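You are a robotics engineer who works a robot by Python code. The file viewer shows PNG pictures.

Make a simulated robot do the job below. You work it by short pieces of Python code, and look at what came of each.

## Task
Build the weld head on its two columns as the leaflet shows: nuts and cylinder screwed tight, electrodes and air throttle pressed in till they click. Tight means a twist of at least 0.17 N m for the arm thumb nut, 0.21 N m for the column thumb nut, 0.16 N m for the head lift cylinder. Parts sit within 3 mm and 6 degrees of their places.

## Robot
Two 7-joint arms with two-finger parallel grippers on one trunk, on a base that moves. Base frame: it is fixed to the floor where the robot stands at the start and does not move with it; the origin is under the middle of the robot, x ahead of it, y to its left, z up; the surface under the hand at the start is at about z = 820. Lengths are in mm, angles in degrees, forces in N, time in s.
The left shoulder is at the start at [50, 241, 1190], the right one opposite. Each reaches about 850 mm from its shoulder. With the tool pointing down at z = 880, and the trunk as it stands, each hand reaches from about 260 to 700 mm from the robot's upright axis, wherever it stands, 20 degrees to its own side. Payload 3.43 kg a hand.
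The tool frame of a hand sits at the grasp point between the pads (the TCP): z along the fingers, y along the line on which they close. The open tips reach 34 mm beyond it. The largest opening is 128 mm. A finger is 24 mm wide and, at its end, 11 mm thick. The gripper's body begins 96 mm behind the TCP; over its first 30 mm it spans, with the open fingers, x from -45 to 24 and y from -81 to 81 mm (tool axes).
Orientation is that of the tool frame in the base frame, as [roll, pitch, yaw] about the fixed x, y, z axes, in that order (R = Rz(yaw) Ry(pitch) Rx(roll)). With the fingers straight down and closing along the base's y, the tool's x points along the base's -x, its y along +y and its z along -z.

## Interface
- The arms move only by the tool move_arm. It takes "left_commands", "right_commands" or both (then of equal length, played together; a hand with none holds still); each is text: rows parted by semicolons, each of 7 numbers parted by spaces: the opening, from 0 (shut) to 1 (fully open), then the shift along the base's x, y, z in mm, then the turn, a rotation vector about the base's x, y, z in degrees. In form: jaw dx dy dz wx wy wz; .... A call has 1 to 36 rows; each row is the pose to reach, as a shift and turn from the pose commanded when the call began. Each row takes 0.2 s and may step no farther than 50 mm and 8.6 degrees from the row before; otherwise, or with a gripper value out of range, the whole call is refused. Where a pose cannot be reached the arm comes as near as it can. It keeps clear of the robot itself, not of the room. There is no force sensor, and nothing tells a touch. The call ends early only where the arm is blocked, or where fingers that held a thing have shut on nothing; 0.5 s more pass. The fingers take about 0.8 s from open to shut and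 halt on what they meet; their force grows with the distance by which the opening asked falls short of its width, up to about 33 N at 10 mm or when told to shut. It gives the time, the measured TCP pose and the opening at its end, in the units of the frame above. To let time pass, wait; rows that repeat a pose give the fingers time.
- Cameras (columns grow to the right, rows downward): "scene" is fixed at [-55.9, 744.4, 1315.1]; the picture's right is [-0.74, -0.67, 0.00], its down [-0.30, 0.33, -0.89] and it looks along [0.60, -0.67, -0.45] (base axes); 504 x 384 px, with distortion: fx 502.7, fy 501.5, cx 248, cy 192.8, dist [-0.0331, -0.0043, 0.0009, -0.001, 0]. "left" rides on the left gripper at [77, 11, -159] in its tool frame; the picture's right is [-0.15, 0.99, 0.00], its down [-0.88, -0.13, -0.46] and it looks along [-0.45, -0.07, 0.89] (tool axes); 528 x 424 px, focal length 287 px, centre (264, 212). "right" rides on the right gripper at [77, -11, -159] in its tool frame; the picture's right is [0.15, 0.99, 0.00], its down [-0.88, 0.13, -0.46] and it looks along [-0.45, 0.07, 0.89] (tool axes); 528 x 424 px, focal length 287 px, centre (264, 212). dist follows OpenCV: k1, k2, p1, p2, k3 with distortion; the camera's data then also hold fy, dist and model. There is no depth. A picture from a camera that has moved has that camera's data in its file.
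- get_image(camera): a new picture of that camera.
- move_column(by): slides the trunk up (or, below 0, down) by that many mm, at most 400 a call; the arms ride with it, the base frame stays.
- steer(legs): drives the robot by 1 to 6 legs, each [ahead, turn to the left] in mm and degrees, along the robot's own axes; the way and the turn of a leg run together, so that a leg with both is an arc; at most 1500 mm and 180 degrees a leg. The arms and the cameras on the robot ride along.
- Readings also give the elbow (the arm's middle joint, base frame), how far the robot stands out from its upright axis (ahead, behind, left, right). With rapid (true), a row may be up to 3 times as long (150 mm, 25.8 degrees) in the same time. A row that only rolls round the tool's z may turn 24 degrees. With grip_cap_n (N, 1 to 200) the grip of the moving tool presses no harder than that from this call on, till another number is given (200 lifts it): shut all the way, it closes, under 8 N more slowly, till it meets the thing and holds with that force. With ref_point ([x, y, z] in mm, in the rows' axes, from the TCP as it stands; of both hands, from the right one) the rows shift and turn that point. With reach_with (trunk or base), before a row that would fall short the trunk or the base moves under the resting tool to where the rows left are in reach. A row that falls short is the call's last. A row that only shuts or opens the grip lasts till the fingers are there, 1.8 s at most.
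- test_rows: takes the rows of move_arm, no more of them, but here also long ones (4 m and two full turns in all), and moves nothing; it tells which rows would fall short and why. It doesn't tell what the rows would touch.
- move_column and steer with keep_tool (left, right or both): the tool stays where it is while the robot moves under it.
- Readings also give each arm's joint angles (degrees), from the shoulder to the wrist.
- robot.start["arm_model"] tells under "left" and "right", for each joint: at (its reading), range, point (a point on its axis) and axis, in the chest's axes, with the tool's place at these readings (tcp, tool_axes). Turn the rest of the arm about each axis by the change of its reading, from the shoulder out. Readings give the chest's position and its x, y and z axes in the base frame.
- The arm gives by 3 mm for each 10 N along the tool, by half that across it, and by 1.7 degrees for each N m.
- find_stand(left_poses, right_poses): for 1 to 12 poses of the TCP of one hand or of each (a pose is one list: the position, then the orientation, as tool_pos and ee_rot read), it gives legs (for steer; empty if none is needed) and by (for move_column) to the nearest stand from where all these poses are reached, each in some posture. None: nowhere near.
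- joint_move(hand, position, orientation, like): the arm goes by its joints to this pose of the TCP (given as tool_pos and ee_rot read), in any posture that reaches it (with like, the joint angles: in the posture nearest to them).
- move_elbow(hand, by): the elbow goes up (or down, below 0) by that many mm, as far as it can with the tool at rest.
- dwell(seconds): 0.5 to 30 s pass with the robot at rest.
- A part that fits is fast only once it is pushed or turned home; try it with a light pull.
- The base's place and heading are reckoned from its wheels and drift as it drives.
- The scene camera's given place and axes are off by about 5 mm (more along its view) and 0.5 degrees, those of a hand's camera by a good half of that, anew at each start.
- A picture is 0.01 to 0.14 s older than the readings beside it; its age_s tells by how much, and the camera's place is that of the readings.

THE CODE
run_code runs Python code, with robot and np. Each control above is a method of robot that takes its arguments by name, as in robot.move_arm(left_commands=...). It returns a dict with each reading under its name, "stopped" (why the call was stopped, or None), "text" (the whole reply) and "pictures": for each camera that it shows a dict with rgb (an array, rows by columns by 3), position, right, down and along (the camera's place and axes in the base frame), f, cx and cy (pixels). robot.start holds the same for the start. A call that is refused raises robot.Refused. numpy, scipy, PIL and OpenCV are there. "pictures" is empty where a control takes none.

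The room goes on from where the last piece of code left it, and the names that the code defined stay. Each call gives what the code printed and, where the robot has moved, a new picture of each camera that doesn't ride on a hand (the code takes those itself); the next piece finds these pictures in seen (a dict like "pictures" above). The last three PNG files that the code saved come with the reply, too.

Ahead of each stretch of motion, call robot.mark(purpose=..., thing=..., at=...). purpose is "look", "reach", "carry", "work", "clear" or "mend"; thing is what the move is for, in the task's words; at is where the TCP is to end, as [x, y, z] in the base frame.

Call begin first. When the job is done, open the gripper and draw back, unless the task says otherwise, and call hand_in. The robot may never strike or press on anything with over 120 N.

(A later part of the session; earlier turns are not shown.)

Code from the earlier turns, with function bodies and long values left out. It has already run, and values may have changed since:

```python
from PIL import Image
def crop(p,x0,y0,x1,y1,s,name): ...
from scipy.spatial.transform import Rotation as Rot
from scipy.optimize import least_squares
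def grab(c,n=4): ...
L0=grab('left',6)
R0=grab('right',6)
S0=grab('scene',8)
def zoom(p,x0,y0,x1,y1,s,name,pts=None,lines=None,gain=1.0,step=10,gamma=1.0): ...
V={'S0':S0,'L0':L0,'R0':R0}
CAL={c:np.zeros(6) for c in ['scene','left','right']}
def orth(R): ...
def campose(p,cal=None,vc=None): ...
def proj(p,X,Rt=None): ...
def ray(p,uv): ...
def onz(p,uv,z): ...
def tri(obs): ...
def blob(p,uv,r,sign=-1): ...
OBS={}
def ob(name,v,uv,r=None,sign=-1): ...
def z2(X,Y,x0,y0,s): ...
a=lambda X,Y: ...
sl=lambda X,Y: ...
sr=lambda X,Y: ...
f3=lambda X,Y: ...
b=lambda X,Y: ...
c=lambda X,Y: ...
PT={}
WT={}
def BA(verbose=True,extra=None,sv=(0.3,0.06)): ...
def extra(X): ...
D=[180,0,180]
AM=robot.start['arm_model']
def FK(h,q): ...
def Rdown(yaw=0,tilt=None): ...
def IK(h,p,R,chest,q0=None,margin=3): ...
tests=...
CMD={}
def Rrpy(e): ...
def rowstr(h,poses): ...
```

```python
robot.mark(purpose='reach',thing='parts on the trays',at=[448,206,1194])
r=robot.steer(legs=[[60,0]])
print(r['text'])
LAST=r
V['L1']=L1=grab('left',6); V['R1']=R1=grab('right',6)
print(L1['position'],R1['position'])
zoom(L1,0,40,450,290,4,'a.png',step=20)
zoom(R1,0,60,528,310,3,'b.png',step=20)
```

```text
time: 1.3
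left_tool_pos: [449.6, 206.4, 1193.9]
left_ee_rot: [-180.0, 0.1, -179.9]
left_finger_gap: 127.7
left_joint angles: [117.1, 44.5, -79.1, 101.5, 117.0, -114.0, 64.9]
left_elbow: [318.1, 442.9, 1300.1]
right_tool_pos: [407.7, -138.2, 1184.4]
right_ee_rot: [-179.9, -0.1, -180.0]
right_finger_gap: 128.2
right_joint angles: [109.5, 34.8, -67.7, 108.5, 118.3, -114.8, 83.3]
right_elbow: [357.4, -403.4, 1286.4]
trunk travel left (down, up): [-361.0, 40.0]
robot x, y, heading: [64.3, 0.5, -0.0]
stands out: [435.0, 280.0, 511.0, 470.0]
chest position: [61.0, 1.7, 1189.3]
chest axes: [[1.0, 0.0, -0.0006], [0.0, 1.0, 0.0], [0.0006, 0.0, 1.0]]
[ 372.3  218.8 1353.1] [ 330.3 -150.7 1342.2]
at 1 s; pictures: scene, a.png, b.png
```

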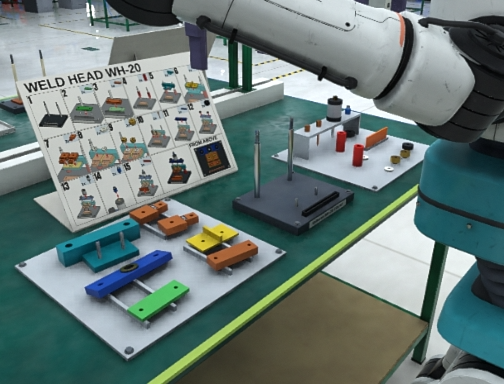

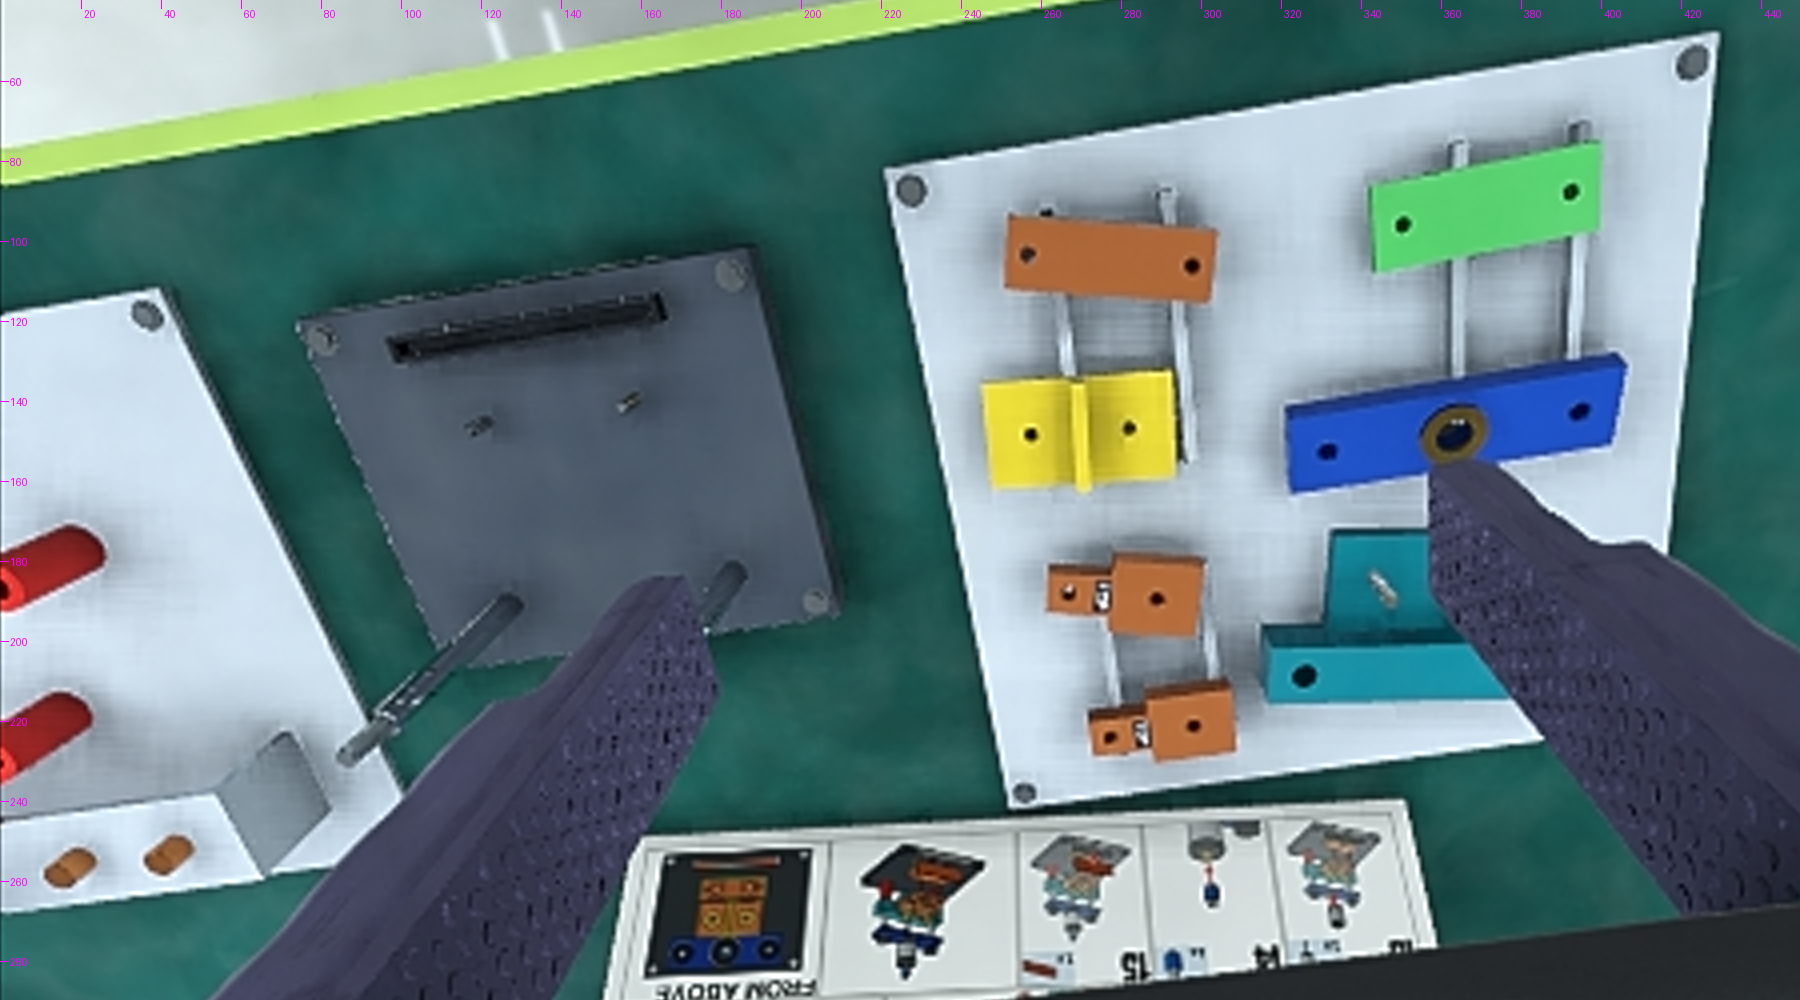

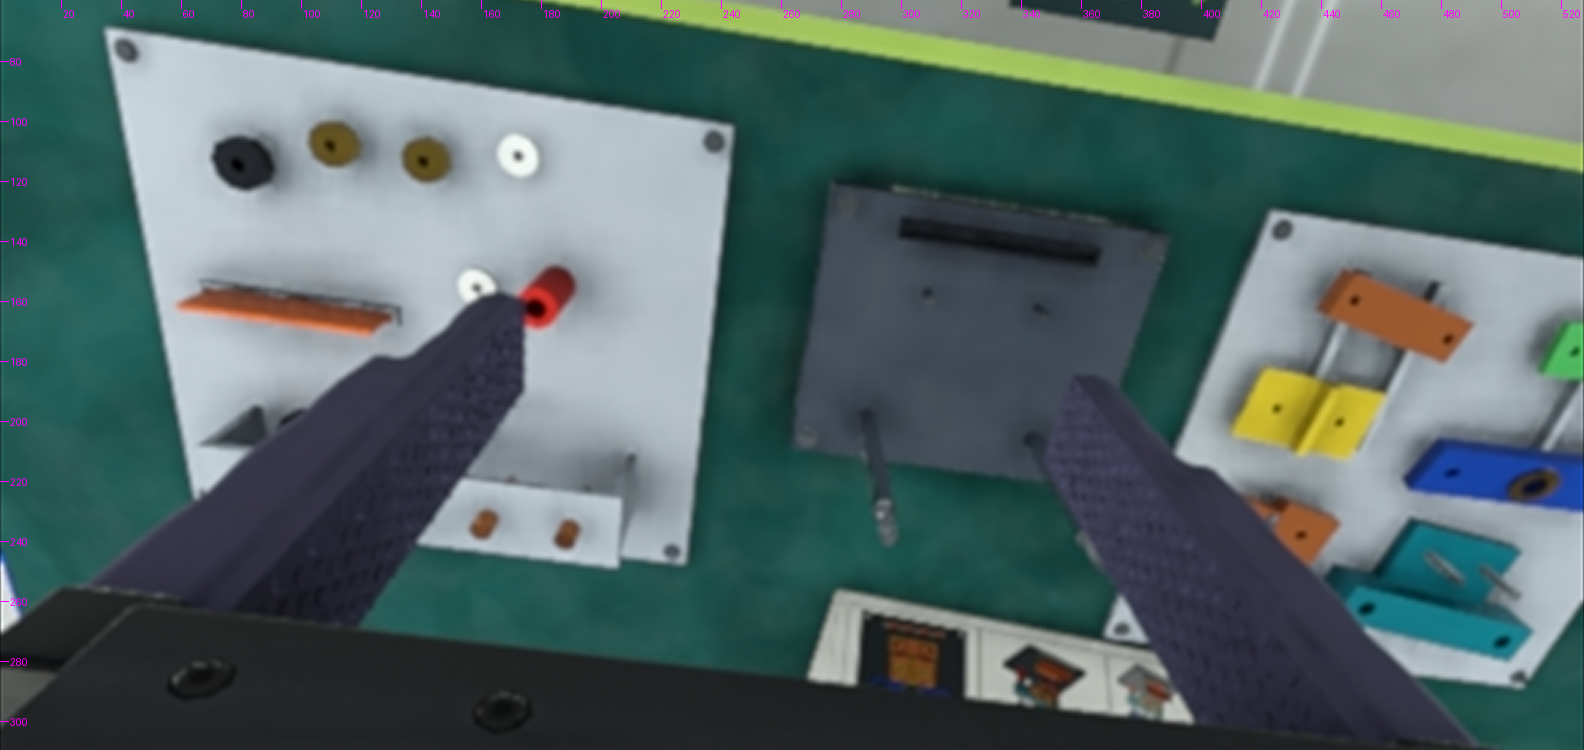

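```python
from scipy.spatial.transform import Slerp
for h in ['left','right']:
    CMD[h]=dict(p=np.array(LAST[h+'_tool_pos']),R=Rrpy(LAST[h+'_ee_rot']),g=128.)
def W(p=None,R=None,g=None,v=45,d=None,n=0,w=8.0):
    return dict(p=p,R=R,g=g,v=v,d=d,n=n,w=w)
def plan(h,wps,smooth=2.0):
    c=CMD[h]; ps=[c['p']]; Rs=[c['R']]; gs=[c['g']]; ts=[0.]
    for w in wps:
        p=np.array(w['p'],float) if w['p'] is not None else ps[-1].copy()
        if w['d'] is not None: p=p+np.array(w['d'],float)
        R=w['R'] if w['R'] is not None else Rs[-1]
        if np.isscalar(R): R=Rdown(R)
        g=w['g'] if w['g'] is not None else gs[-1]
        ang=np.degrees(Rot.from_matrix(R@Rs[-1].T).magnitude())
        dt=max(np.linalg.norm(p-ps[-1])/w['v'],ang/w['w'],abs(g-gs[-1])/30,w['n'],0.01)
        ps.append(p); Rs.append(R); gs.append(g); ts.append(ts[-1]+dt)
    ts=np.array(ts); ps=np.array(ps); sl_=Slerp(ts,Rot.from_matrix(np.array(Rs)))
    T=ts[-1]+smooth; N=int(np.ceil(T-1e-6)); out=[]
    for k in range(1,N+1):
        tt=np.clip(k*T/N-np.linspace(0,smooth,15),0,ts[-1])
        out.append((np.array([np.interp(tt,ts,ps[:,i]).mean() for i in range(3)]),sl_(tt).mean().as_matrix(),np.interp(tt,ts,gs).mean()))
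    return out
def yawof(R): return np.degrees(np.arctan2(-R[0,1],R[1,1]))
def report(r,hs):
    for h in hs:
        p=np.array(r[h+'_tool_pos']); R=Rrpy(r[h+'_ee_rot'])
        print(f"t={r['time']} {h} at",p,'err',p-CMD[h]['p'],'rot err',np.degrees(Rot.from_matrix(R@CMD[h]['R'].T).as_rotvec()),'yaw %.1f'%yawof(R),'gap',r[h+'_finger_gap'],'q',np.round(r[h+'_joint angles']).astype(int),'chest z',r['chest position'][2])
def run(rows,quiet=False,**kw):
    global LAST
    n=max(len(v) for v in rows.values())
    rows={h:list(v)+[v[-1]]*(n-len(v)) for h,v in rows.items()}
    for i in range(0,n,36):
        r=robot.move_arm(**{h+'_commands':rowstr(h,v[i:i+36]) for h,v in rows.items()},**kw); LAST=r
        for h,v in rows.items():
            p,R,g=v[i:i+36][-1]; CMD[h]=dict(p=np.array(p,float),R=R,g=g)
        if r['stopped']:
            print('STOPPED',r['stopped']); print(r['text']); report(r,rows); raise RuntimeError('stopped')
    if not quiet: report(r,rows)
    return r
def go(h,wps,smooth=2.0,**kw): return run({h:plan(h,wps,smooth)},**kw)
def grip(h,g,**kw):
    c=CMD[h]; return run({h:[(c['p'],c['R'],g)]},**kw)
def mark(purpose,thing,at): robot.mark(purpose=purpose,thing=thing,at=[round(float(v),1) for v in at])
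RAD={'g1':3.4,'g2':3.4,'o1':3.4,'o2':3.4,'y1':3.4,'y2':3.4,'b1':4.3,'b2':4.3,'t1':6,'t2':6,'a1':3.4,'a2':3.4,'a1e':3.4,'a2e':3.4,'TL1':6,'TL2':6,'TL3':6,'TR1':6,'TR2':6,'TR3':6,'s1':6,'s2':6,'w1':3.2,'w2':3.2,'n1':3,'n2':3,'k1':4,'k2':4}
def auto(v,names,tol=3.0):
    p=V[v]; R,t=campose(p); out={}
    for n in names:
        uv=proj(p,PT[n]); z=(PT[n]-t)@R[:,2]; r=RAD[n]*p['f']/z*1.15+1.8
        if not(r+4<uv[0]<p['rgb'].shape[1]-r-5 and r+4<uv[1]<p['rgb'].shape[0]-r-5): continue
        try: q=blob(p,uv,r)
        except Exception: continue
        out[n]=np.round(q-uv,1).tolist()
        if np.linalg.norm(q-uv)<tol: OBS.setdefault(n,{})[v]=q
        else: out[n].append('skip')
    print(v,out)
auto('L1',['g1','g2','o1','o2','y1','y2','b1','b2','t1','a1','a2','a1e','a2e','TL1','TL2','TL3','TR1'])
auto('R1',['o1','o2','y1','y2','b1','t1','t2','a1','TL1','TL3','TR1','TR2','TR3','s1','w1','n1','n2','k1'])
ob('w2','R1',z2(477,288,0,60,3),3); ob('w2','S0',sr(940,505))
mark('reach','green plate',[439,391,868])
go('left',[W([439,391,1010],2.2),W([439,391,935],2.2,g=118)])
V['L2']=L2=grab('left',6)
zoom(L2,0,0,528,320,3,'a.png',pts=[proj(L2,PT[n]) for n in PT],step=20)
```

```text
L1 {'g1': [-0.3, 0.1], 'g2': [-0.2, 0.2], 'o1': [-0.5, 0.1], 'o2': [-0.4, 0.2], 'y1': [-0.3, 0.2], 'y2': [-0.3, 0.4], 'b1': [-0.3, 0.1], 'b2': [-0.4, 0.1], 't1': [-0.3, 0.4], 'a1': [-0.3, 0.1], 'a2': [-0.4, 0.2], 'a1e': [-0.1, 0.4], 'a2e': [-0.3, 0.9], 'TL1': [-0.3, 0.3], 'TL2': [-0.4, 0.2], 'TL3': [-1.1, 2.9, 'skip'], 'TR1': [0.1, 0.3]}
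R1 {'o1': [0.3, 0.9], 'o2': [0.3, 0.9], 'y1': [0.6, 1.1], 'y2': [0.3, 0.9], 'b1': [0.7, 0.6], 't1': [0.5, 0.9], 't2': [0.7, 0.8], 'a1': [0.4, 0.8], 'TL1': [-0.0, 0.8], 'TL3': [0.3, 3.7, 'skip'], 'TR1': [0.3, 1.2], 'TR2': [0.4, 1.4], 'TR3': [-0.5, 7.4, 'skip'], 's1': [-1.5, 1.2], 'w1': [0.2, 1.1], 'n1': [0.2, 1.1], 'n2': [0.3, 1.4], 'k1': [0.4, 1.3]}
t=3.6 left at [437.7 391.5 932.6] err [-1.3  0.5 -2.4] rot err [ 0.2   0.01 -0.  ] yaw 2.2 gap 118.2 q [  96   81 -100  116   89  -86   37] chest z 1188.9
at 4 s; pictures: scene, a.png
```

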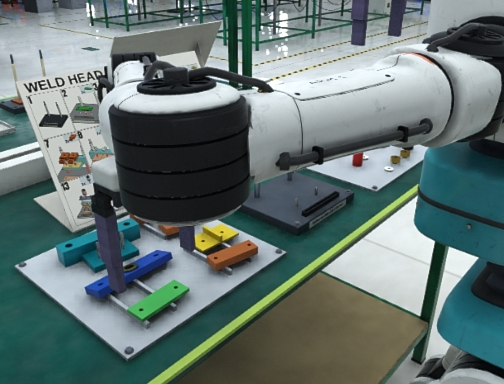

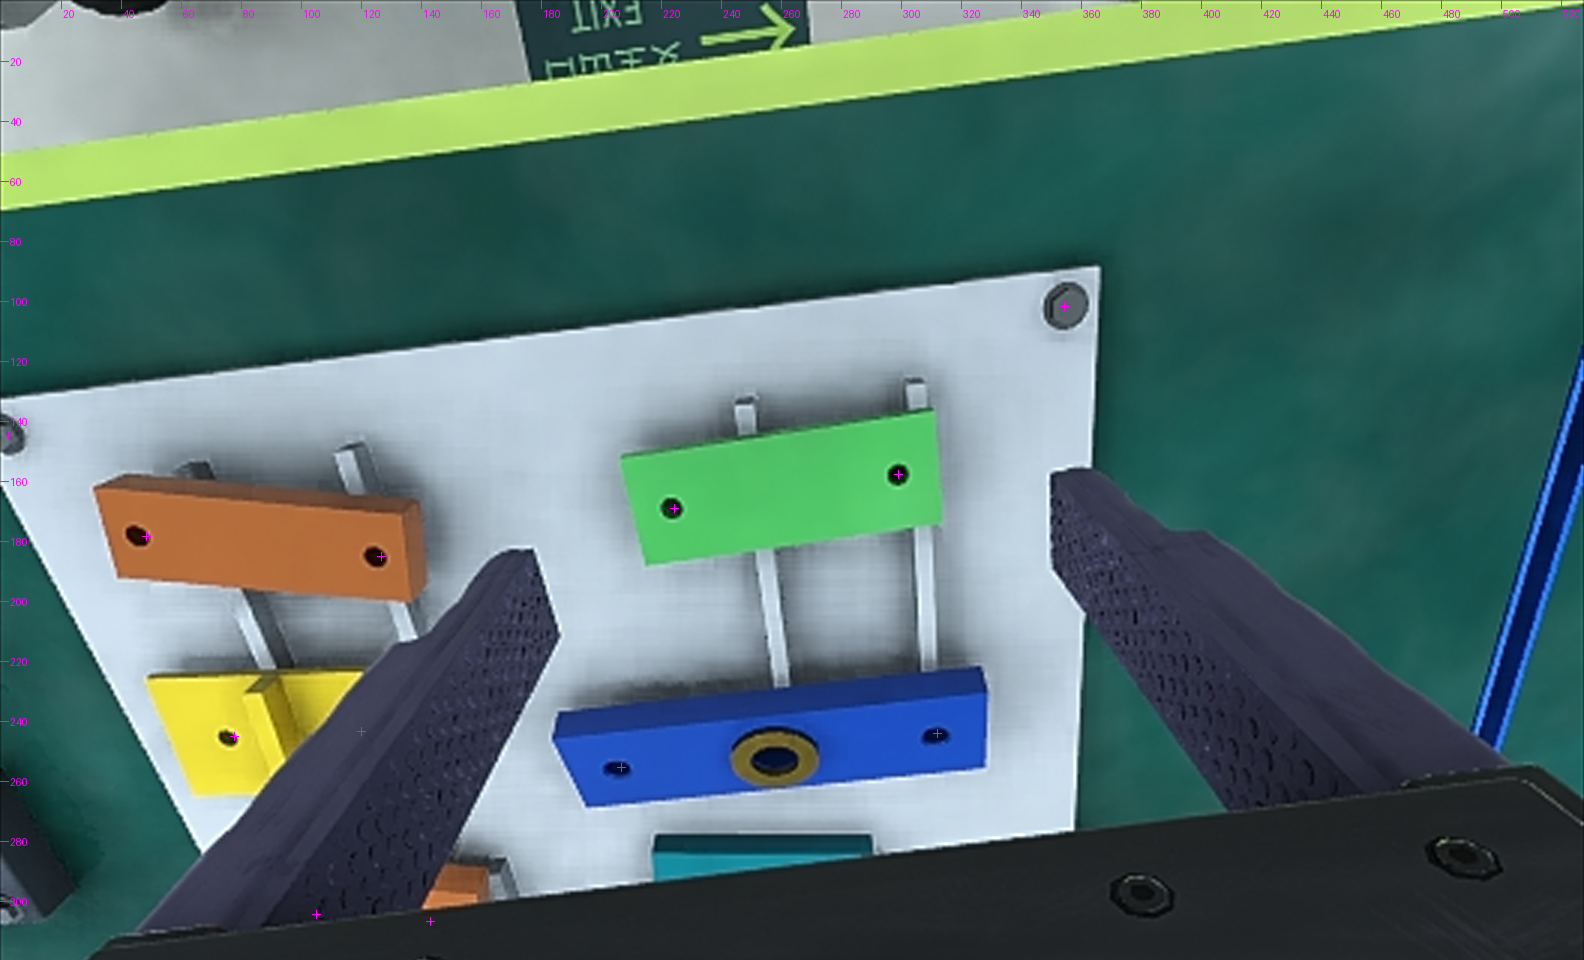

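```python
auto('L2',['g1','g2','o1','o2','y1','b1','b2','TL2'],tol=4)
OBS['s1'].pop('R1',None)
for n in ['TL3','TR3']: WT[n]=0.5
def extra(X):
    r=[]
    for grp in [['TL1','TL2','TL3','TR1','TR2','TR3'],['g1','g2'],['o1','o2'],['t1','t2'],['a1','a1e'],['cL','cR'],['pL','pR'],['s1','s2'],['n1','n2'],['e1','e2'],['w1','w2']]:
        for n in grp[1:]: r.append((X[n][2]-X[grp[0]][2])/(0.4 if n[0]=='T' else 0.1))
    return r
BA(extra=extra,sv=(0.5,0.1))
def toolpose(p):
    # tool pose implied by a (corrected) picture: nominal mount
    R,t=campose(p,cal=np.zeros(6)); Rm,tm=MOUNT[p['cam']]
    Rt=R@Rm.T; return Rt,t-Rt@tm
for p,r,h in [(L0,robot.start,'left'),(L2,LAST,'left'),(R0,robot.start,'right')]:
    R=Rrpy(r[h+'_ee_rot']); print(h,R.T@(p['position']-r[h+'_tool_pos']),(R.T@p['_R']).T.round(4).tolist())
print(grab('left',1)['position'],L2['position'])
A=zoom(L2,150,170,200,225,14,None,step=5); B=zoom(L2,335,145,385,200,14,None,step=5)
def side(ims,name):
    Wd=sum(i.width for i in ims); H=max(i.height for i in ims); o=Image.new('RGB',(Wd,H)); x=0
    for i in ims: o.paste(i,(x,0)); x+=i.width
    o.save(name)
side([A,B],'a.png')
```

```text
L2 {'g1': [-1.2, -0.2], 'g2': [-0.4, -0.1], 'o1': [-3.1, -0.3], 'o2': [-2.1, -0.1], 'y1': [-2.5, 0.6], 'b1': [-1.5, 0.4], 'b2': [-0.8, 0.5], 'TL2': [0.1, -0.5]}
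scene [ 3.13 -0.79 -0.88 -0.03 -0.14  0.32] sd [2.11 2.24 2.47 0.1  0.13 0.1 ]
left [-0.96  0.19  3.37  0.1   0.33  0.25] sd [1.48 1.52 2.26 0.12 0.1  0.11]
right [ 1.47  0.45 -1.72  0.06  0.15 -0.01] sd [1.56 1.57 2.33 0.14 0.11 0.12]
L0 [-0.03 -0.24  0.16  0.05 -0.03 -0.03]
L1 [-0.12  0.36  0.14  0.02  0.05 -0.03]
L2 [ 0.19 -0.18 -0.35  0.02 -0.01  0.05]
R0 [ 0.35  0.18  0.26  0.03 -0.09  0.04]
R1 [-0.35 -0.09 -0.22 -0.01  0.11 -0.03]
g1 [439.49 356.45 842.96] sd [1.84 1.59 2.33] {'L0': 0.1, 'S0': 0.0, 'R0': 0.0, 'L1': 0.1, 'L2': 0.0}
g2 [436.92 424.29 842.96] sd [1.85 1.64 2.33] {'L0': 0.1, 'S0': 0.1, 'L1': 0.1, 'L2': 0.1}
o1 [427.4  201.85 850.99] sd [1.82 1.53 2.28] {'L0': 0.1, 'S0': 0.2, 'R0': 0.1, 'L1': 0.1, 'R1': 0.1, 'L2': 0.1}
o2 [441.74 268.2  850.99] sd [1.82 1.55 2.28] {'L0': 0.0, 'S0': 0.0, 'R0': 0.1, 'L1': 0.1, 'R1': 0.1, 'L2': 0.0}
y1 [503.63 191.22 841.24] sd [1.87 1.58 2.33] {'L0': 0.0, 'S0': 0.3, 'L1': 0.1, 'R1': 0.2, 'L2': 0.1}
y2 [507.06 234.89 841.  ] sd [1.88 1.59 2.35] {'L0': 0.1, 'S0': 0.1, 'R0': 0.1, 'L1': 0.1, 'R1': 0.1}
b1 [529.92 321.62 844.45] sd [1.89 1.63 2.34] {'L0': 0.1, 'S0': 0.1, 'R0': 0.1, 'L1': 0.0, 'R1': 0.2, 'L2': 0.1}
t1 [634.47 303.95 856.78] sd [1.99 1.72 2.41] {'L0': 0.0, 'S0': 0.1, 'L1': 0.1, 'R1': 0.0}
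t2 [648.22 412.84 856.79] sd [2.04 1.82 2.41] {'L0': 0.0, 'S0': 0.1, 'R1': 0.0}
a1e [578.3  197.4  850.83] sd [1.95 1.64 2.38] {'L0': 0.1, 'S0': 0.2, 'L1': 0.2}
a1 [586.77 238.24 850.83] sd [1.94 1.65 2.38] {'L0': 0.1, 'S0': 0.0, 'L1': 0.1, 'R1': 0.1}
a2e [658.61 206.58 848.05] sd [2.39 1.83 2.85] {'L0': 0.4, 'S0': 0.8, 'L1': 0.3}
a2 [657.37 249.2  850.65] sd [2.09 1.73 2.51] {'L0': 0.1, 'S0': 0.1, 'L1': 0.1}
TL1 [397.84 156.9  828.11] sd [1.84 1.52 2.34] {'L0': 0.2, 'S0': 0.2, 'R0': 0.1, 'L1': 0.0, 'R1': 0.2}
TL2 [397.36 476.11 828.16] sd [1.86 1.7  2.34] {'L0': 0.1, 'S0': 0.1, 'L1': 0.1, 'L2': 0.1}
TL3 [697.56 157.16 828.13] sd [2.34 1.86 2.37] {'L0': 0.2, 'S0': 0.1, 'R0': 0.2}
TR1 [ 398.19 -181.43  828.21] sd [2.05 1.73 2.36] {'R0': 0.2, 'L0': 0.1, 'S0': 0.2, 'L1': 0.1, 'R1': 0.0}
TR2 [ 398.7  -501.36  828.17] sd [2.42 2.52 2.37] {'R0': 0.1, 'S0': 0.2, 'R1': 0.1}
TR3 [ 678.32 -181.78  828.13] sd [2.65 2.16 2.37] {'R0': 0.1, 'S0': 0.1}
b2 [527.61 431.59 846.88] sd [1.94 1.71 2.38] {'R0': 0.1, 'S0': 0.1, 'L1': 0.0, 'L2': 0.1}
cL [547.2   42.67 985.96] sd [1.95 1.64 2.3 ] {'L0': 0.1, 'R0': 0.0, 'S0': 0.1}
cR [547.54 -67.03 985.95] sd [2.09 1.77 2.3 ] {'R0': 0.0, 'S0': 0.1}
pL [461.8   21.2  857.27] sd [2.01 1.69 2.48] {'L0': 0.7, 'R0': 0.7, 'S0': 0.6}
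pR [461.82 -45.89 857.27] sd [2.13 1.93 2.48] {'L0': 0.2, 'S0': 0.3}
s1 [ 494.67 -268.17  876.37] sd [2.17 1.93 2.42] {'L0': 0.1, 'R0': 0.1, 'S0': 0.1}
s2 [ 576.47 -320.62  876.37] sd [2.35 2.09 2.42] {'L0': 0.1, 'R0': 0.1, 'S0': 0.0}
w1 [ 422.01 -291.22  830.49] sd [2.17 1.94 2.45] {'R0': 0.1, 'S0': 0.2, 'L0': 0.2, 'R1': 0.1}
n1 [ 430.5  -339.87  842.88] sd [2.23 2.06 2.47] {'R0': 0.0, 'S0': 0.1, 'R1': 0.1}
n2 [ 429.41 -390.12  842.87] sd [2.29 2.2  2.47] {'R0': 0.0, 'S0': 0.1, 'R1': 0.0}
k1 [ 447.66 -442.07  842.33] sd [2.39 2.43 2.62] {'R0': 0.0, 'S0': 0.1, 'R1': 0.0}
e1 [ 627.88 -240.92  903.  ] sd [2.44 2.12 2.54] {'R0': 0.2, 'S0': 0.5, 'L0': 0.3}
e2 [ 627.29 -291.21  903.  ] sd [2.5  2.22 2.54] {'R0': 0.1, 'S0': 0.5, 'L0': 0.3}
w2 [ 506.48 -313.42  830.48] sd [2.36 2.05 2.45] {'R1': 0.6, 'S0': 1.9}
left [  76.7    12.93 -159.23] [[-0.1451, 0.9894, 0.0013], [-0.8817, -0.1287, -0.4539], [-0.4489, -0.067, 0.8911]]
left [  78.7    12.39 -160.56] [[-0.149, 0.9888, 0.0003], [-0.8794, -0.1323, -0.4574], [-0.4523, -0.0684, 0.8893]]
right [  77.6   -11.87 -157.28] [[0.1457, 0.9893, -0.001], [-0.8811, 0.1293, -0.455], [-0.45, 0.0672, 0.8905]]
[ 358.6  400.3 1093.2] [ 358.6  400.3 1093.2]
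at 4 s; pictures: a.png
```

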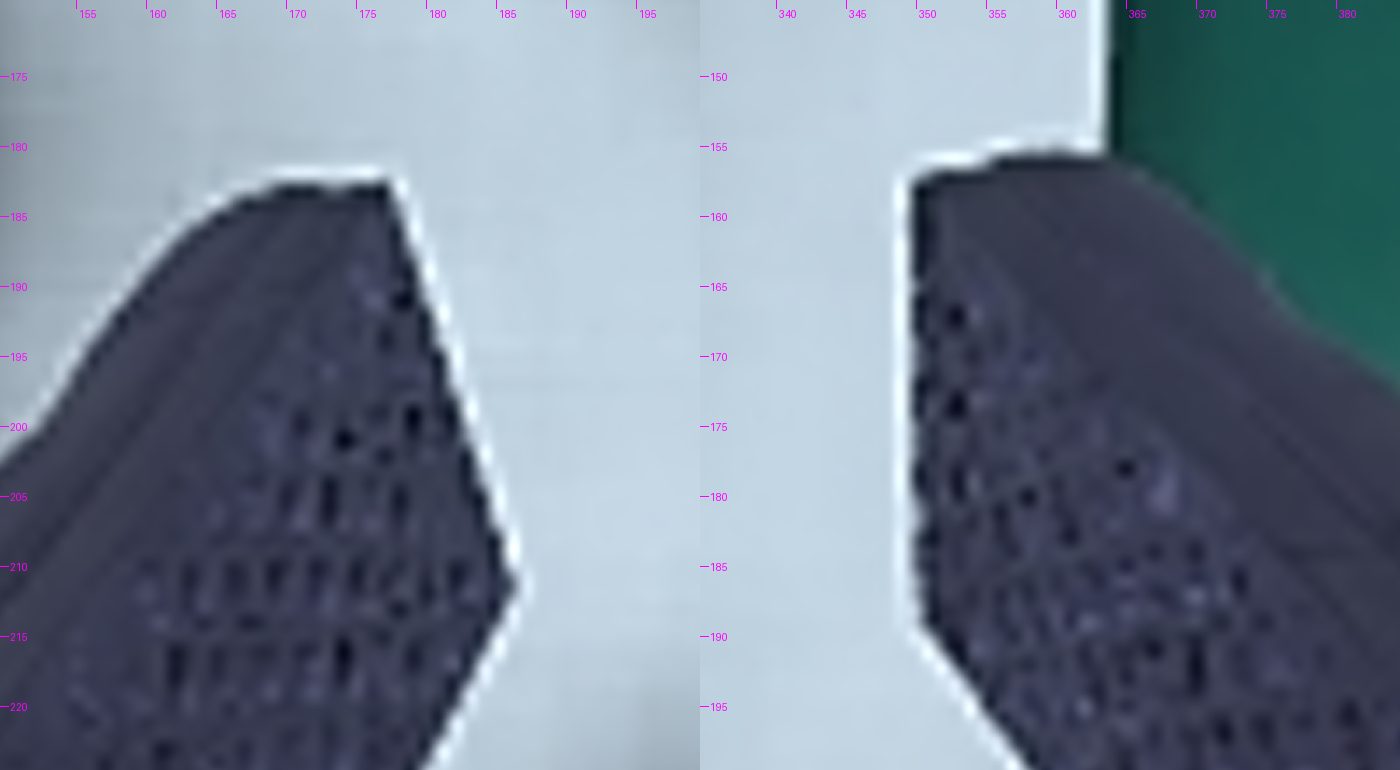

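```python
Rm_l=orth(np.array([[-0.1456,0.9893,0.0],[-0.8811,-0.1297,-0.4548],[-0.4499,-0.0662,0.8906]]).T)
Rm_r=orth(np.array([[0.1456,0.9893,0.0],[-0.8811,0.1297,-0.4548],[-0.4499,0.0662,0.8906]]).T)
for h,p in [('left',L0),('right',R0)]:
    Rt=orth(np.array(AM[h]['tool_axes']).T); print((Rt.T@p['_R']).T.round(4).tolist())
MOUNT={'left':(Rm_l,np.array([77.3,11.4,-158.6])),'right':(Rm_r,np.array([77.3,-11.4,-158.6]))}
def toolcam(h):
    Rm,tm=MOUNT[h]; c=CAL[h]
    return Rm@Rot.from_rotvec(np.radians(c[3:])).as_matrix(), tm+Rm@c[:3]
def fitfing(h,data):
    R,t=toolcam(h)
    def f(x):
        res=[]
        for p,gap,uv in data:
            g=gap/2; w=x[3]
            X=np.array([[w,-g,34],[-w,-g,34],[w,g,34],[-w,g,34]])
            res.append((proj(p,X,(R,x[:3]))-np.array(uv)).ravel())
        return np.concatenate(res)
    s=least_squares(f,[*t,12]); print(h,'cam in tool',s.x,'BA says',t,'res',s.fun); return s.x
fitfing('left',[(L2,118.2,[(177.6,182.4),(186.4,211.3),(349.6,157.6),(350.0,189.3)])])
side([zoom(L1,155,175,190,220,11,None,step=5,gamma=0.6),zoom(L0,342,150,377,195,11,None,step=5,gamma=0.6),zoom(R1,157,150,192,195,11,None,step=5,gamma=0.6),zoom(R1,338,175,373,220,11,None,step=5,gamma=0.6)],'a.png')
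```

```text
[[-0.1453, 0.9894, 0.0001], [-0.8811, -0.1293, -0.4549], [-0.4501, -0.0662, 0.8905]]
[[0.146, 0.9893, 0.0012], [-0.8808, 0.1306, -0.4551], [-0.4504, 0.0654, 0.8904]]
left cam in tool [  74.28    9.   -152.76   11.45] BA says [  75.76   10.2  -155.68] res [-0.    0.01  0.04  0.27 -0.02 -0.01 -0.02 -0.26]
at 4 s; pictures: a.png
```

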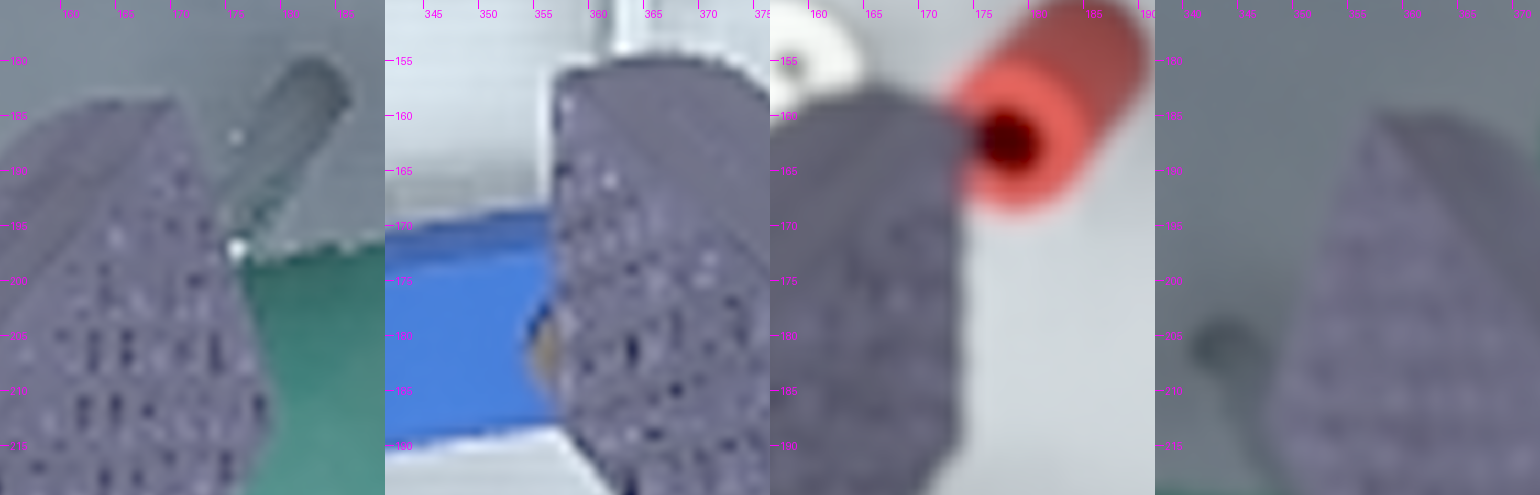

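```python
FD={'left':[(L2,118.2,[(177.6,182.4),(186.4,211.3),(349.6,157.6),(350.0,189.3)]),(L0,128,[(170.6,183.5),(179.4,212.5),(356.8,156.2),(357.0,188.3)])],
    'right':[(R1,128,[(174.25,158.9),(173.8,190.2),(357.3,184.2),(347.6,212.6)])]}
PRI={}
def setpri():
    for h in FD:
        x=fitfing(h,FD[h]); Rm,tm=MOUNT[h]; PRI[h]=Rm.T@(x[:3]-tm)
    print(PRI)
setpri()
def BA(verbose=True,sv=(0.5,0.1),sp=0.5):
    names=[n for n in OBS if len(OBS[n])>=2]
    views=sorted({v for n in names for v in OBS[n] if V[v]['cam']!='scene'})
    allv=sorted({v for n in names for v in OBS[n]})
    cams=['scene','left','right']
    x0=np.concatenate([np.concatenate([CAL[c] for c in cams])]+[V[v].get('vc',np.zeros(6)) for v in views]+[PT[n] if n in PT else tri(OBS[n]) for n in names])
    o=18+6*len(views)
    idx={v:[i for i,n in enumerate(names) if v in OBS[n]] for v in allv}
    uvs={v:np.array([OBS[names[i]][v] for i in idx[v]]) for v in allv}
    ws={v:np.array([WT.get((names[i],v),WT.get(names[i],1.0)) for i in idx[v]])[:,None] for v in allv}
    def f(x):
        res=[]; X=x[o:].reshape(-1,3)
        for i,c in enumerate(cams):
            s=np.array([4,4,7,.4,.4,.4]) if c=='scene' else np.array([2,2,3.5,.25,.25,.25])
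            res.append(x[6*i:6*i+6]/s)
            if c in PRI: res.append((x[6*i:6*i+3]-PRI[c])/np.array([sp,sp,2*sp]))
        for v in allv:
            p=V[v]; ci=cams.index(p['cam'])
            vc=x[18+6*views.index(v):24+6*views.index(v)] if v in views else np.zeros(6)
            if v in views: res.append(vc/np.array([sv[0]]*3+[sv[1]]*3))
            e=((proj(p,X[idx[v]],campose(p,x[6*ci:6*ci+6],vc))-uvs[v])*ws[v]/0.15).ravel()
            res.append(np.sign(e)*np.sqrt(2*4*(np.sqrt(1+e*e/4)-1)))
        res.append(np.array(extra(dict(zip(names,X))),float))
        return np.concatenate(res)
    s=least_squares(f,x0,x_scale='jac')
    x=s.x; C=np.linalg.pinv(s.jac.T@s.jac); sd=np.sqrt(np.diag(C))
    for i,c in enumerate(cams): CAL[c]=x[6*i:6*i+6].copy(); print(c,CAL[c],'sd',sd[6*i:6*i+6])
    for i,v in enumerate(views):
        V[v]['vc']=x[18+6*i:24+6*i].copy()
        if verbose is True or (verbose and v in verbose): print(v,V[v]['vc'])
    for i,n in enumerate(names):
        PT[n]=x[o+3*i:o+3*i+3].copy()
        if verbose is True or (verbose and n in verbose): print(n,PT[n],'maxres %.1f'%max(float(np.linalg.norm(proj(V[v],PT[n])-uv)) for v,uv in OBS[n].items()),end=' | ')
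    print()
OBS['w2'].pop('S0')
BA(False); setpri(); BA()
def toolpose(p):
    R,t=campose(p); Rc,tc=toolcam(p['cam']); Rt=R@Rc.T; return Rt,t-Rt@tc
Rt,tt=toolpose(L2); print('tool',tt,tt-CMD['left']['p'],np.degrees(Rot.from_matrix(Rt@CMD['left']['R'].T).as_rotvec()))
zg=PT['g1'][2]
for q in [(621,457),(934,408),(942,524),(646,566)]: print(onz(L2,f3(*q),zg))
# tray corner, green's lower corner, rail top
print('tray',tri({'L2':f3(1100,266),'S0':sl(590,847)}))
def zat(p,uv,xy):
    t,d=ray(p,uv); s=((np.array(xy[:2])-t[:2])@d[:2])/(d[:2]@d[:2]); return t+s*d
zoom(S0,120,275,195,335,14,'a.png',step=5,pts=[proj(S0,onz(L2,f3(*q),zg)-[0,0,dz]) for q in [(621,457),(934,408),(942,524),(646,566)] for dz in (0,5)])
```

```text
left cam in tool [  74.23    9.07 -152.63   11.48] BA says [  75.76   10.2  -155.68] res [-0.18 -0.02 -0.1   0.32 -0.07 -0.06 -0.07 -0.22 -0.05 -0.13  0.36  0.03  0.15  0.27 -0.03 -0.18]
right cam in tool [  76.11  -12.89 -155.67   11.55] BA says [  77.89  -10.   -160.34] res [-0.06 -0.29  0.15 -0.37 -0.34  0.21  0.26  0.49]
{'left': array([-1.86,  0.3 ,  6.85]), 'right': array([-1.65, -0.48,  3.05])}
Traceback (most recent call last):
  File "code12", line 45, in <module>
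    BA(False); setpri(); BA()
    ~~^^^^^^^
  File "code12", line 34, in BA
    s=least_squares(f,x0,x_scale='jac')
  File "code12", line 32, in f
    res.append(np.array(extra(dict(zip(names,X))),float))
                        ~~~~~^^^^^^^^^^^^^^^^^^^^
  File "code10", line 8, in extra
    for n in grp[1:]: r.append((X[n][2]-X[grp[0]][2])/(0.4 if n[0]=='T' else 0.1))
                                ~^^^
KeyError: 'w2'
at 4 s; pictures: none, as the robot has not moved
```

```python
ZG=[['TL1','TL2','TL3','TR1','TR2','TR3'],['g1','g2'],['o1','o2'],['t1','t2'],['a1','a1e'],['cL','cR'],['pL','pR'],['s1','s2'],['n1','n2'],['e1','e2'],['w1','w2']]
def extra(X):
    r=[]
    for grp in ZG:
        grp=[n for n in grp if n in X]
        for n in grp[1:]: r.append((X[n][2]-X[grp[0]][2])/(0.4 if n[0]=='T' else 0.1))
    return r
BA(False); setpri(); BA()
def toolpose(p):
    R,t=campose(p); Rc,tc=toolcam(p['cam']); Rt=R@Rc.T; return Rt,t-Rt@tc
Rt,tt=toolpose(L2); print('tool',tt,tt-CMD['left']['p'],np.degrees(Rot.from_matrix(Rt@CMD['left']['R'].T).as_rotvec()))
zg=PT['g1'][2]
for q in [(621,457),(934,408),(942,524),(646,566)]: print(onz(L2,f3(*q),zg))
print('tray',tri({'L2':f3(1100,266),'S0':sl(590,847)}))
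def zat(p,uv,xy):
    t,d=ray(p,uv); s=((np.array(xy[:2])-t[:2])@d[:2])/(d[:2]@d[:2]); return t+s*d
zoom(S0,120,275,195,335,12,'a.png',step=5,pts=[proj(S0,onz(L2,f3(*q),zg)-[0,0,dz]) for q in [(621,457),(934,408),(942,524),(646,566)] for dz in (0,5)])
```

```text
scene [ 2.76  1.04  1.34 -0.08 -0.13  0.33] sd [1.47 1.3  1.4  0.07 0.11 0.07]
left [-2.05  0.24  7.15  0.12  0.34  0.27] sd [0.45 0.46 0.76 0.11 0.09 0.1 ]
right [-1.23 -0.3   2.16  0.06  0.21  0.01] sd [0.46 0.46 0.77 0.12 0.09 0.11]

left cam in tool [  74.16    9.02 -152.66   11.48] BA says [  74.17    8.87 -152.35] res [-0.18  0.02 -0.09  0.36 -0.08 -0.1  -0.06 -0.25 -0.05 -0.09  0.37  0.07  0.13  0.23 -0.03 -0.23]
right cam in tool [  76.07  -13.12 -155.65   11.54] BA says [  76.42  -12.51 -156.54] res [-0.06 -0.26  0.15 -0.34 -0.34  0.18  0.27  0.45]
{'left': array([-1.9 ,  0.37,  6.86]), 'right': array([-1.88, -0.48,  3.06])}
scene [ 2.76  1.02  1.35 -0.08 -0.13  0.33] sd [1.47 1.31 1.4  0.07 0.11 0.07]
left [-2.11  0.31  7.17  0.12  0.34  0.27] sd [0.45 0.46 0.76 0.11 0.09 0.1 ]
right [-1.42 -0.3   2.16  0.06  0.21  0.02] sd [0.46 0.46 0.77 0.12 0.09 0.11]
L0 [-0.12 -0.57  0.27  0.07 -0.04 -0.03]
L1 [-0.03  0.37  0.2  -0.01  0.05 -0.03]
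L2 [ 0.17 -0.14 -0.68  0.05 -0.02  0.07]
R0 [ 0.34  0.31  0.37  0.01 -0.09  0.04]
R1 [-0.33  0.06 -0.14 -0.03  0.11 -0.04]
g1 [441.2  355.21 838.87] maxres 0.1 | g2 [438.66 423.17 838.88] maxres 0.1 | o1 [429.07 200.36 846.8 ] maxres 0.2 | o2 [443.45 266.81 846.81] maxres 0.1 | y1 [505.43 189.7  836.99] maxres 0.3 | y2 [508.86 233.44 836.78] maxres 0.1 | b1 [531.78 320.32 840.3 ] maxres 0.2 | t1 [636.5  302.57 852.64] maxres 0.1 | t2 [650.34 411.68 852.66] maxres 0.1 | a1e [580.22 195.86 846.61] maxres 0.2 | a1 [588.72 236.77 846.6 ] maxres 0.1 | a2e [660.89 205.09 843.62] maxres 0.8 | a2 [659.45 247.72 846.4 ] maxres 0.1 | TL1 [399.43 155.33 823.8 ] maxres 0.2 | TL2 [399.05 475.11 824.03] maxres 0.1 | TL3 [699.62 155.53 823.84] maxres 0.2 | TR1 [ 399.64 -183.53  823.97] maxres 0.1 | TR2 [ 400.09 -503.61  823.85] maxres 0.1 | TR3 [ 680.06 -183.85  823.81] maxres 0.1 | b2 [529.5  430.47 842.79] maxres 0.1 | cL [549.07  40.73 981.85] maxres 0.2 | cR [549.32 -69.14 981.84] maxres 0.1 | pL [463.41  19.41 853.04] maxres 0.7 | pR [463.38 -47.79 853.05] maxres 0.3 | s1 [ 496.25 -270.44  872.01] maxres 0.2 | s2 [ 578.11 -322.93  872.  ] maxres 0.1 | w1 [ 423.44 -293.31  826.36] maxres 0.2 | n1 [ 432.   -342.16  838.43] maxres 0.1 | n2 [ 430.9  -392.45  838.42] maxres 0.2 | k1 [ 449.16 -444.45  837.83] maxres 0.0 | e1 [ 629.68 -243.22  898.62] maxres 0.5 | e2 [ 629.04 -293.57  898.62] maxres 0.5 | 
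tool [436.85 391.91 934.11] [-2.15  0.91 -0.89] [ 0.21 -0.17 -0.12]
[424.25 343.41 838.87]
[420.48 434.57 838.87]
[455.63 435.72 838.87]
[458.78 344.21 838.87]
tray [389.48 485.11 821.5 ]
at 4 s; pictures: a.png
```

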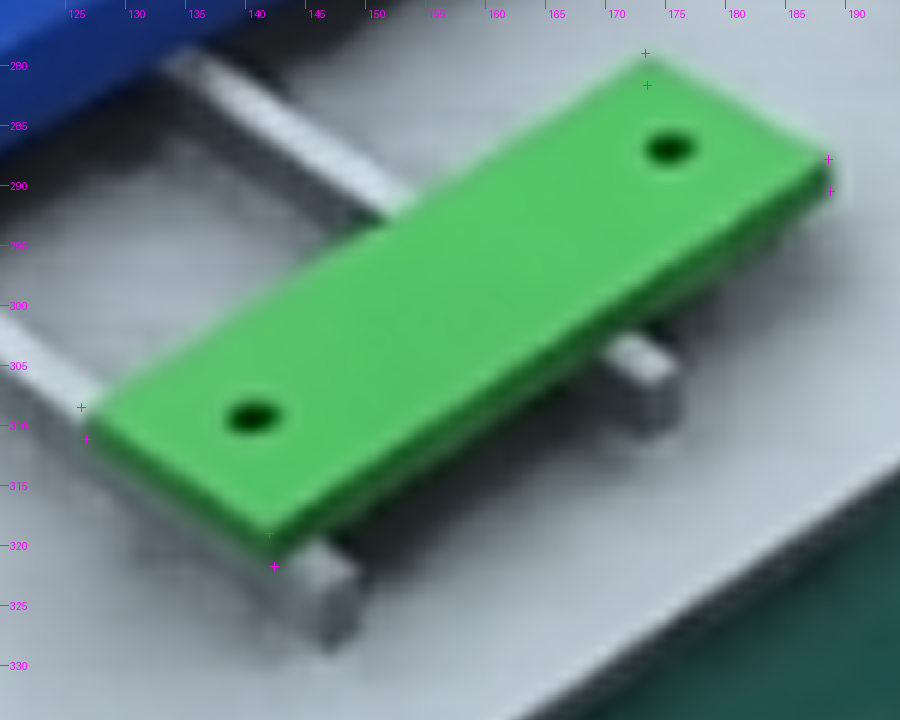

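```python
def sync(p,rot=1.0):
    h=p['cam']; Rt,tt=toolpose(p); w=Rot.from_matrix(Rt@CMD[h]['R'].T).as_rotvec()
    print('sync',h,'dp',tt-CMD[h]['p'],'dw',np.degrees(w))
    CMD[h]['p']=tt; CMD[h]['R']=Rot.from_rotvec(w*rot).as_matrix()@CMD[h]['R']
sync(L2,0.7)
g=np.array([439.9,389.2,868.5])
mark('reach','green plate',g)
go('left',[W(g+[0,0,20],2.14,g=106,v=30),W(g,v=15)])
grip('left',76)
V['L3']=L3=grab('left',4)
zoom(L3,120,100,420,300,4,'a.png',pts=[proj(L3,PT[n]) for n in PT],step=20)
assert 85<LAST['left_finger_gap']<92
```

```text
sync left dp [-2.15  0.91 -0.89] dw [ 0.21 -0.17 -0.12]
t=5.0 left at [441.5 388.6 869.8] err [ 1.6 -0.6  1.3] rot err [-0.11  0.4  -0.14] yaw 2.0 gap 106.5 q [  92   78 -108  112   84  -75   37] chest z 1189.2
t=5.8 left at [441.4 388.6 869.7] err [ 1.5 -0.6  1.2] rot err [-0.11  0.4  -0.14] yaw 2.0 gap 90.7 q [  92   78 -108  112   84  -75   37] chest z 1189.2
at 6 s; pictures: scene, a.png
```

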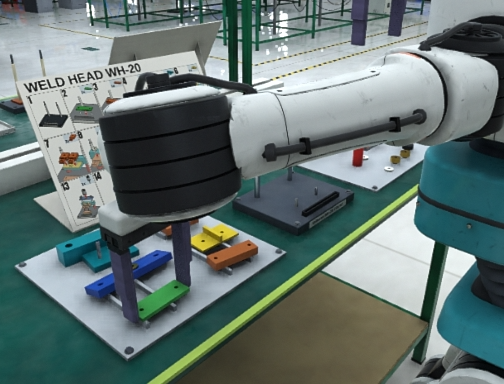

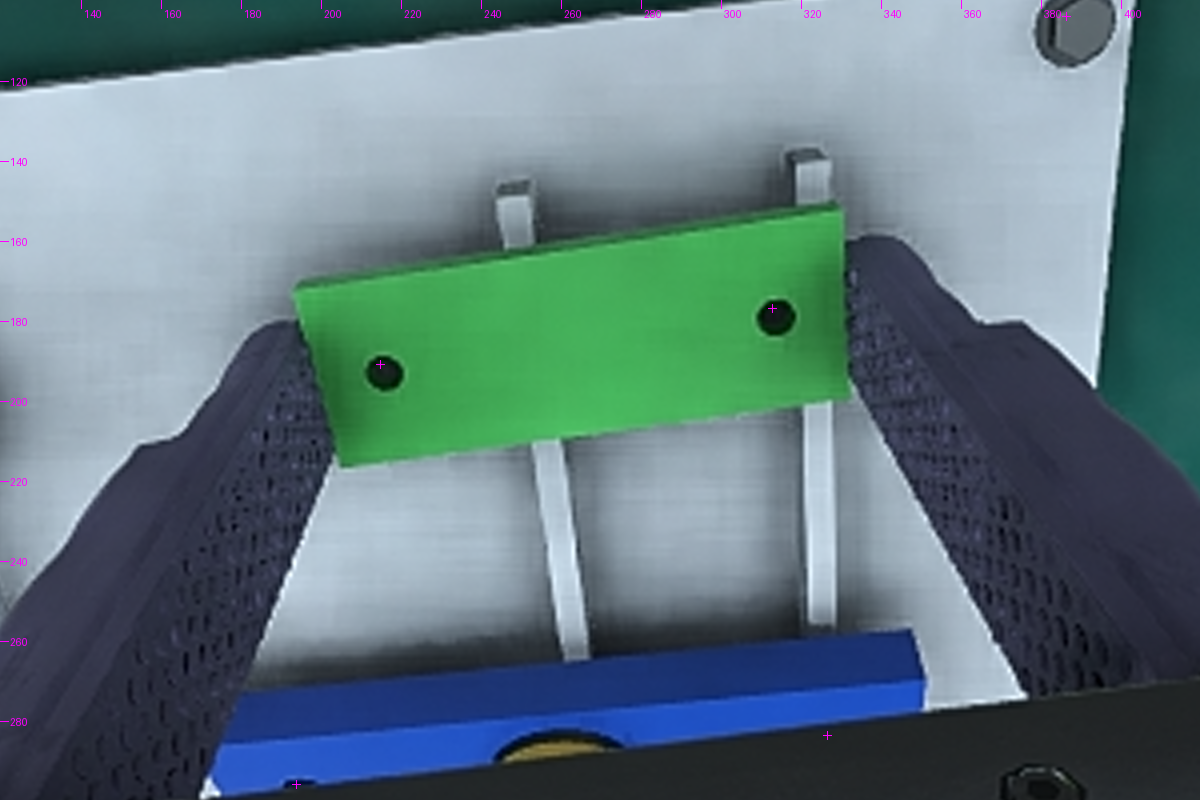

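```python
LOG=[]
def shot(h,name,n=5):
    p=grab(h,n); c=CMD[h]; Rm,tm=MOUNT[h]
    Rr=orth(np.array([p['right'],p['down'],p['along']]).T)@Rm.T; tr=np.array(p['position'])-Rr@tm
    p['readpose']=(Rr,tr); p['cmd']=dict(c)
    p['_R']=c['R']@Rm; p['position']=c['p']+c['R']@tm
    e=np.concatenate([tr-c['p'],np.degrees(Rot.from_matrix(Rr@c['R'].T).as_rotvec())]); LOG.append((name,e))
    print(name,'cam-read minus cmd',e)
    V[name]=p; return p
L3=shot('left','L3')
for n in ['g1','g2']:
    q=blob(L3,proj(L3,PT[n]),8); print(n,onz(L3,q,PT[n][2])-PT[n])
for n in ['g1','g2']: PT[n+'_0']=PT[n].copy()
t=np.array([463.4,-14.2,958])
mark('carry','green plate',[463.4,-14.2,872])
rl=plan('left',[W(d=[0,0,40],v=25),W([445,330,950]),W(t,0)])
rr=plan('right',[W([480,-270,1080],0,g=70),W([496,-270.5,975],0,g=60)])
run({'left':rl,'right':rr})
L4=shot('left','L4'); R2=shot('right','R2')
zoom(L4,120,90,420,300,5,'a.png',pts=[proj(L4,PT[n]) for n in PT],step=20,gamma=0.8)
zoom(R2,0,60,528,310,3,'b.png',pts=[proj(R2,PT[n]) for n in PT],step=20)
```

```text
L3 cam-read minus cmd [ 2.53  0.85  2.37 -0.11  0.33 -0.11]
g1 [-1.65  0.    0.  ]
g2 [-1.68 -0.45  0.  ]
t=8.9 left at [467.6 -12.9 962.5] err [4.2 1.3 4.5] rot err [-0.3 -0.   0.3] yaw 0.3 gap 90.7 q [ 98  11 -97  96  97 -84  84] chest z 1188.9
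t=8.9 right at [ 496.5 -271.8  974.5] err [ 0.5 -1.3 -0.5] rot err [ 0.3 -0.1 -0.2] yaw -0.2 gap 60.3 q [ 98  58 -96 109  94 -89  51] chest z 1188.9
L4 cam-read minus cmd [ 4.87  0.02  5.02 -0.28 -0.2   0.14]
R2 cam-read minus cmd [ 0.59 -1.45  0.43  0.3  -0.13 -0.21]
at 9 s; pictures: scene, a.png, b.png
```

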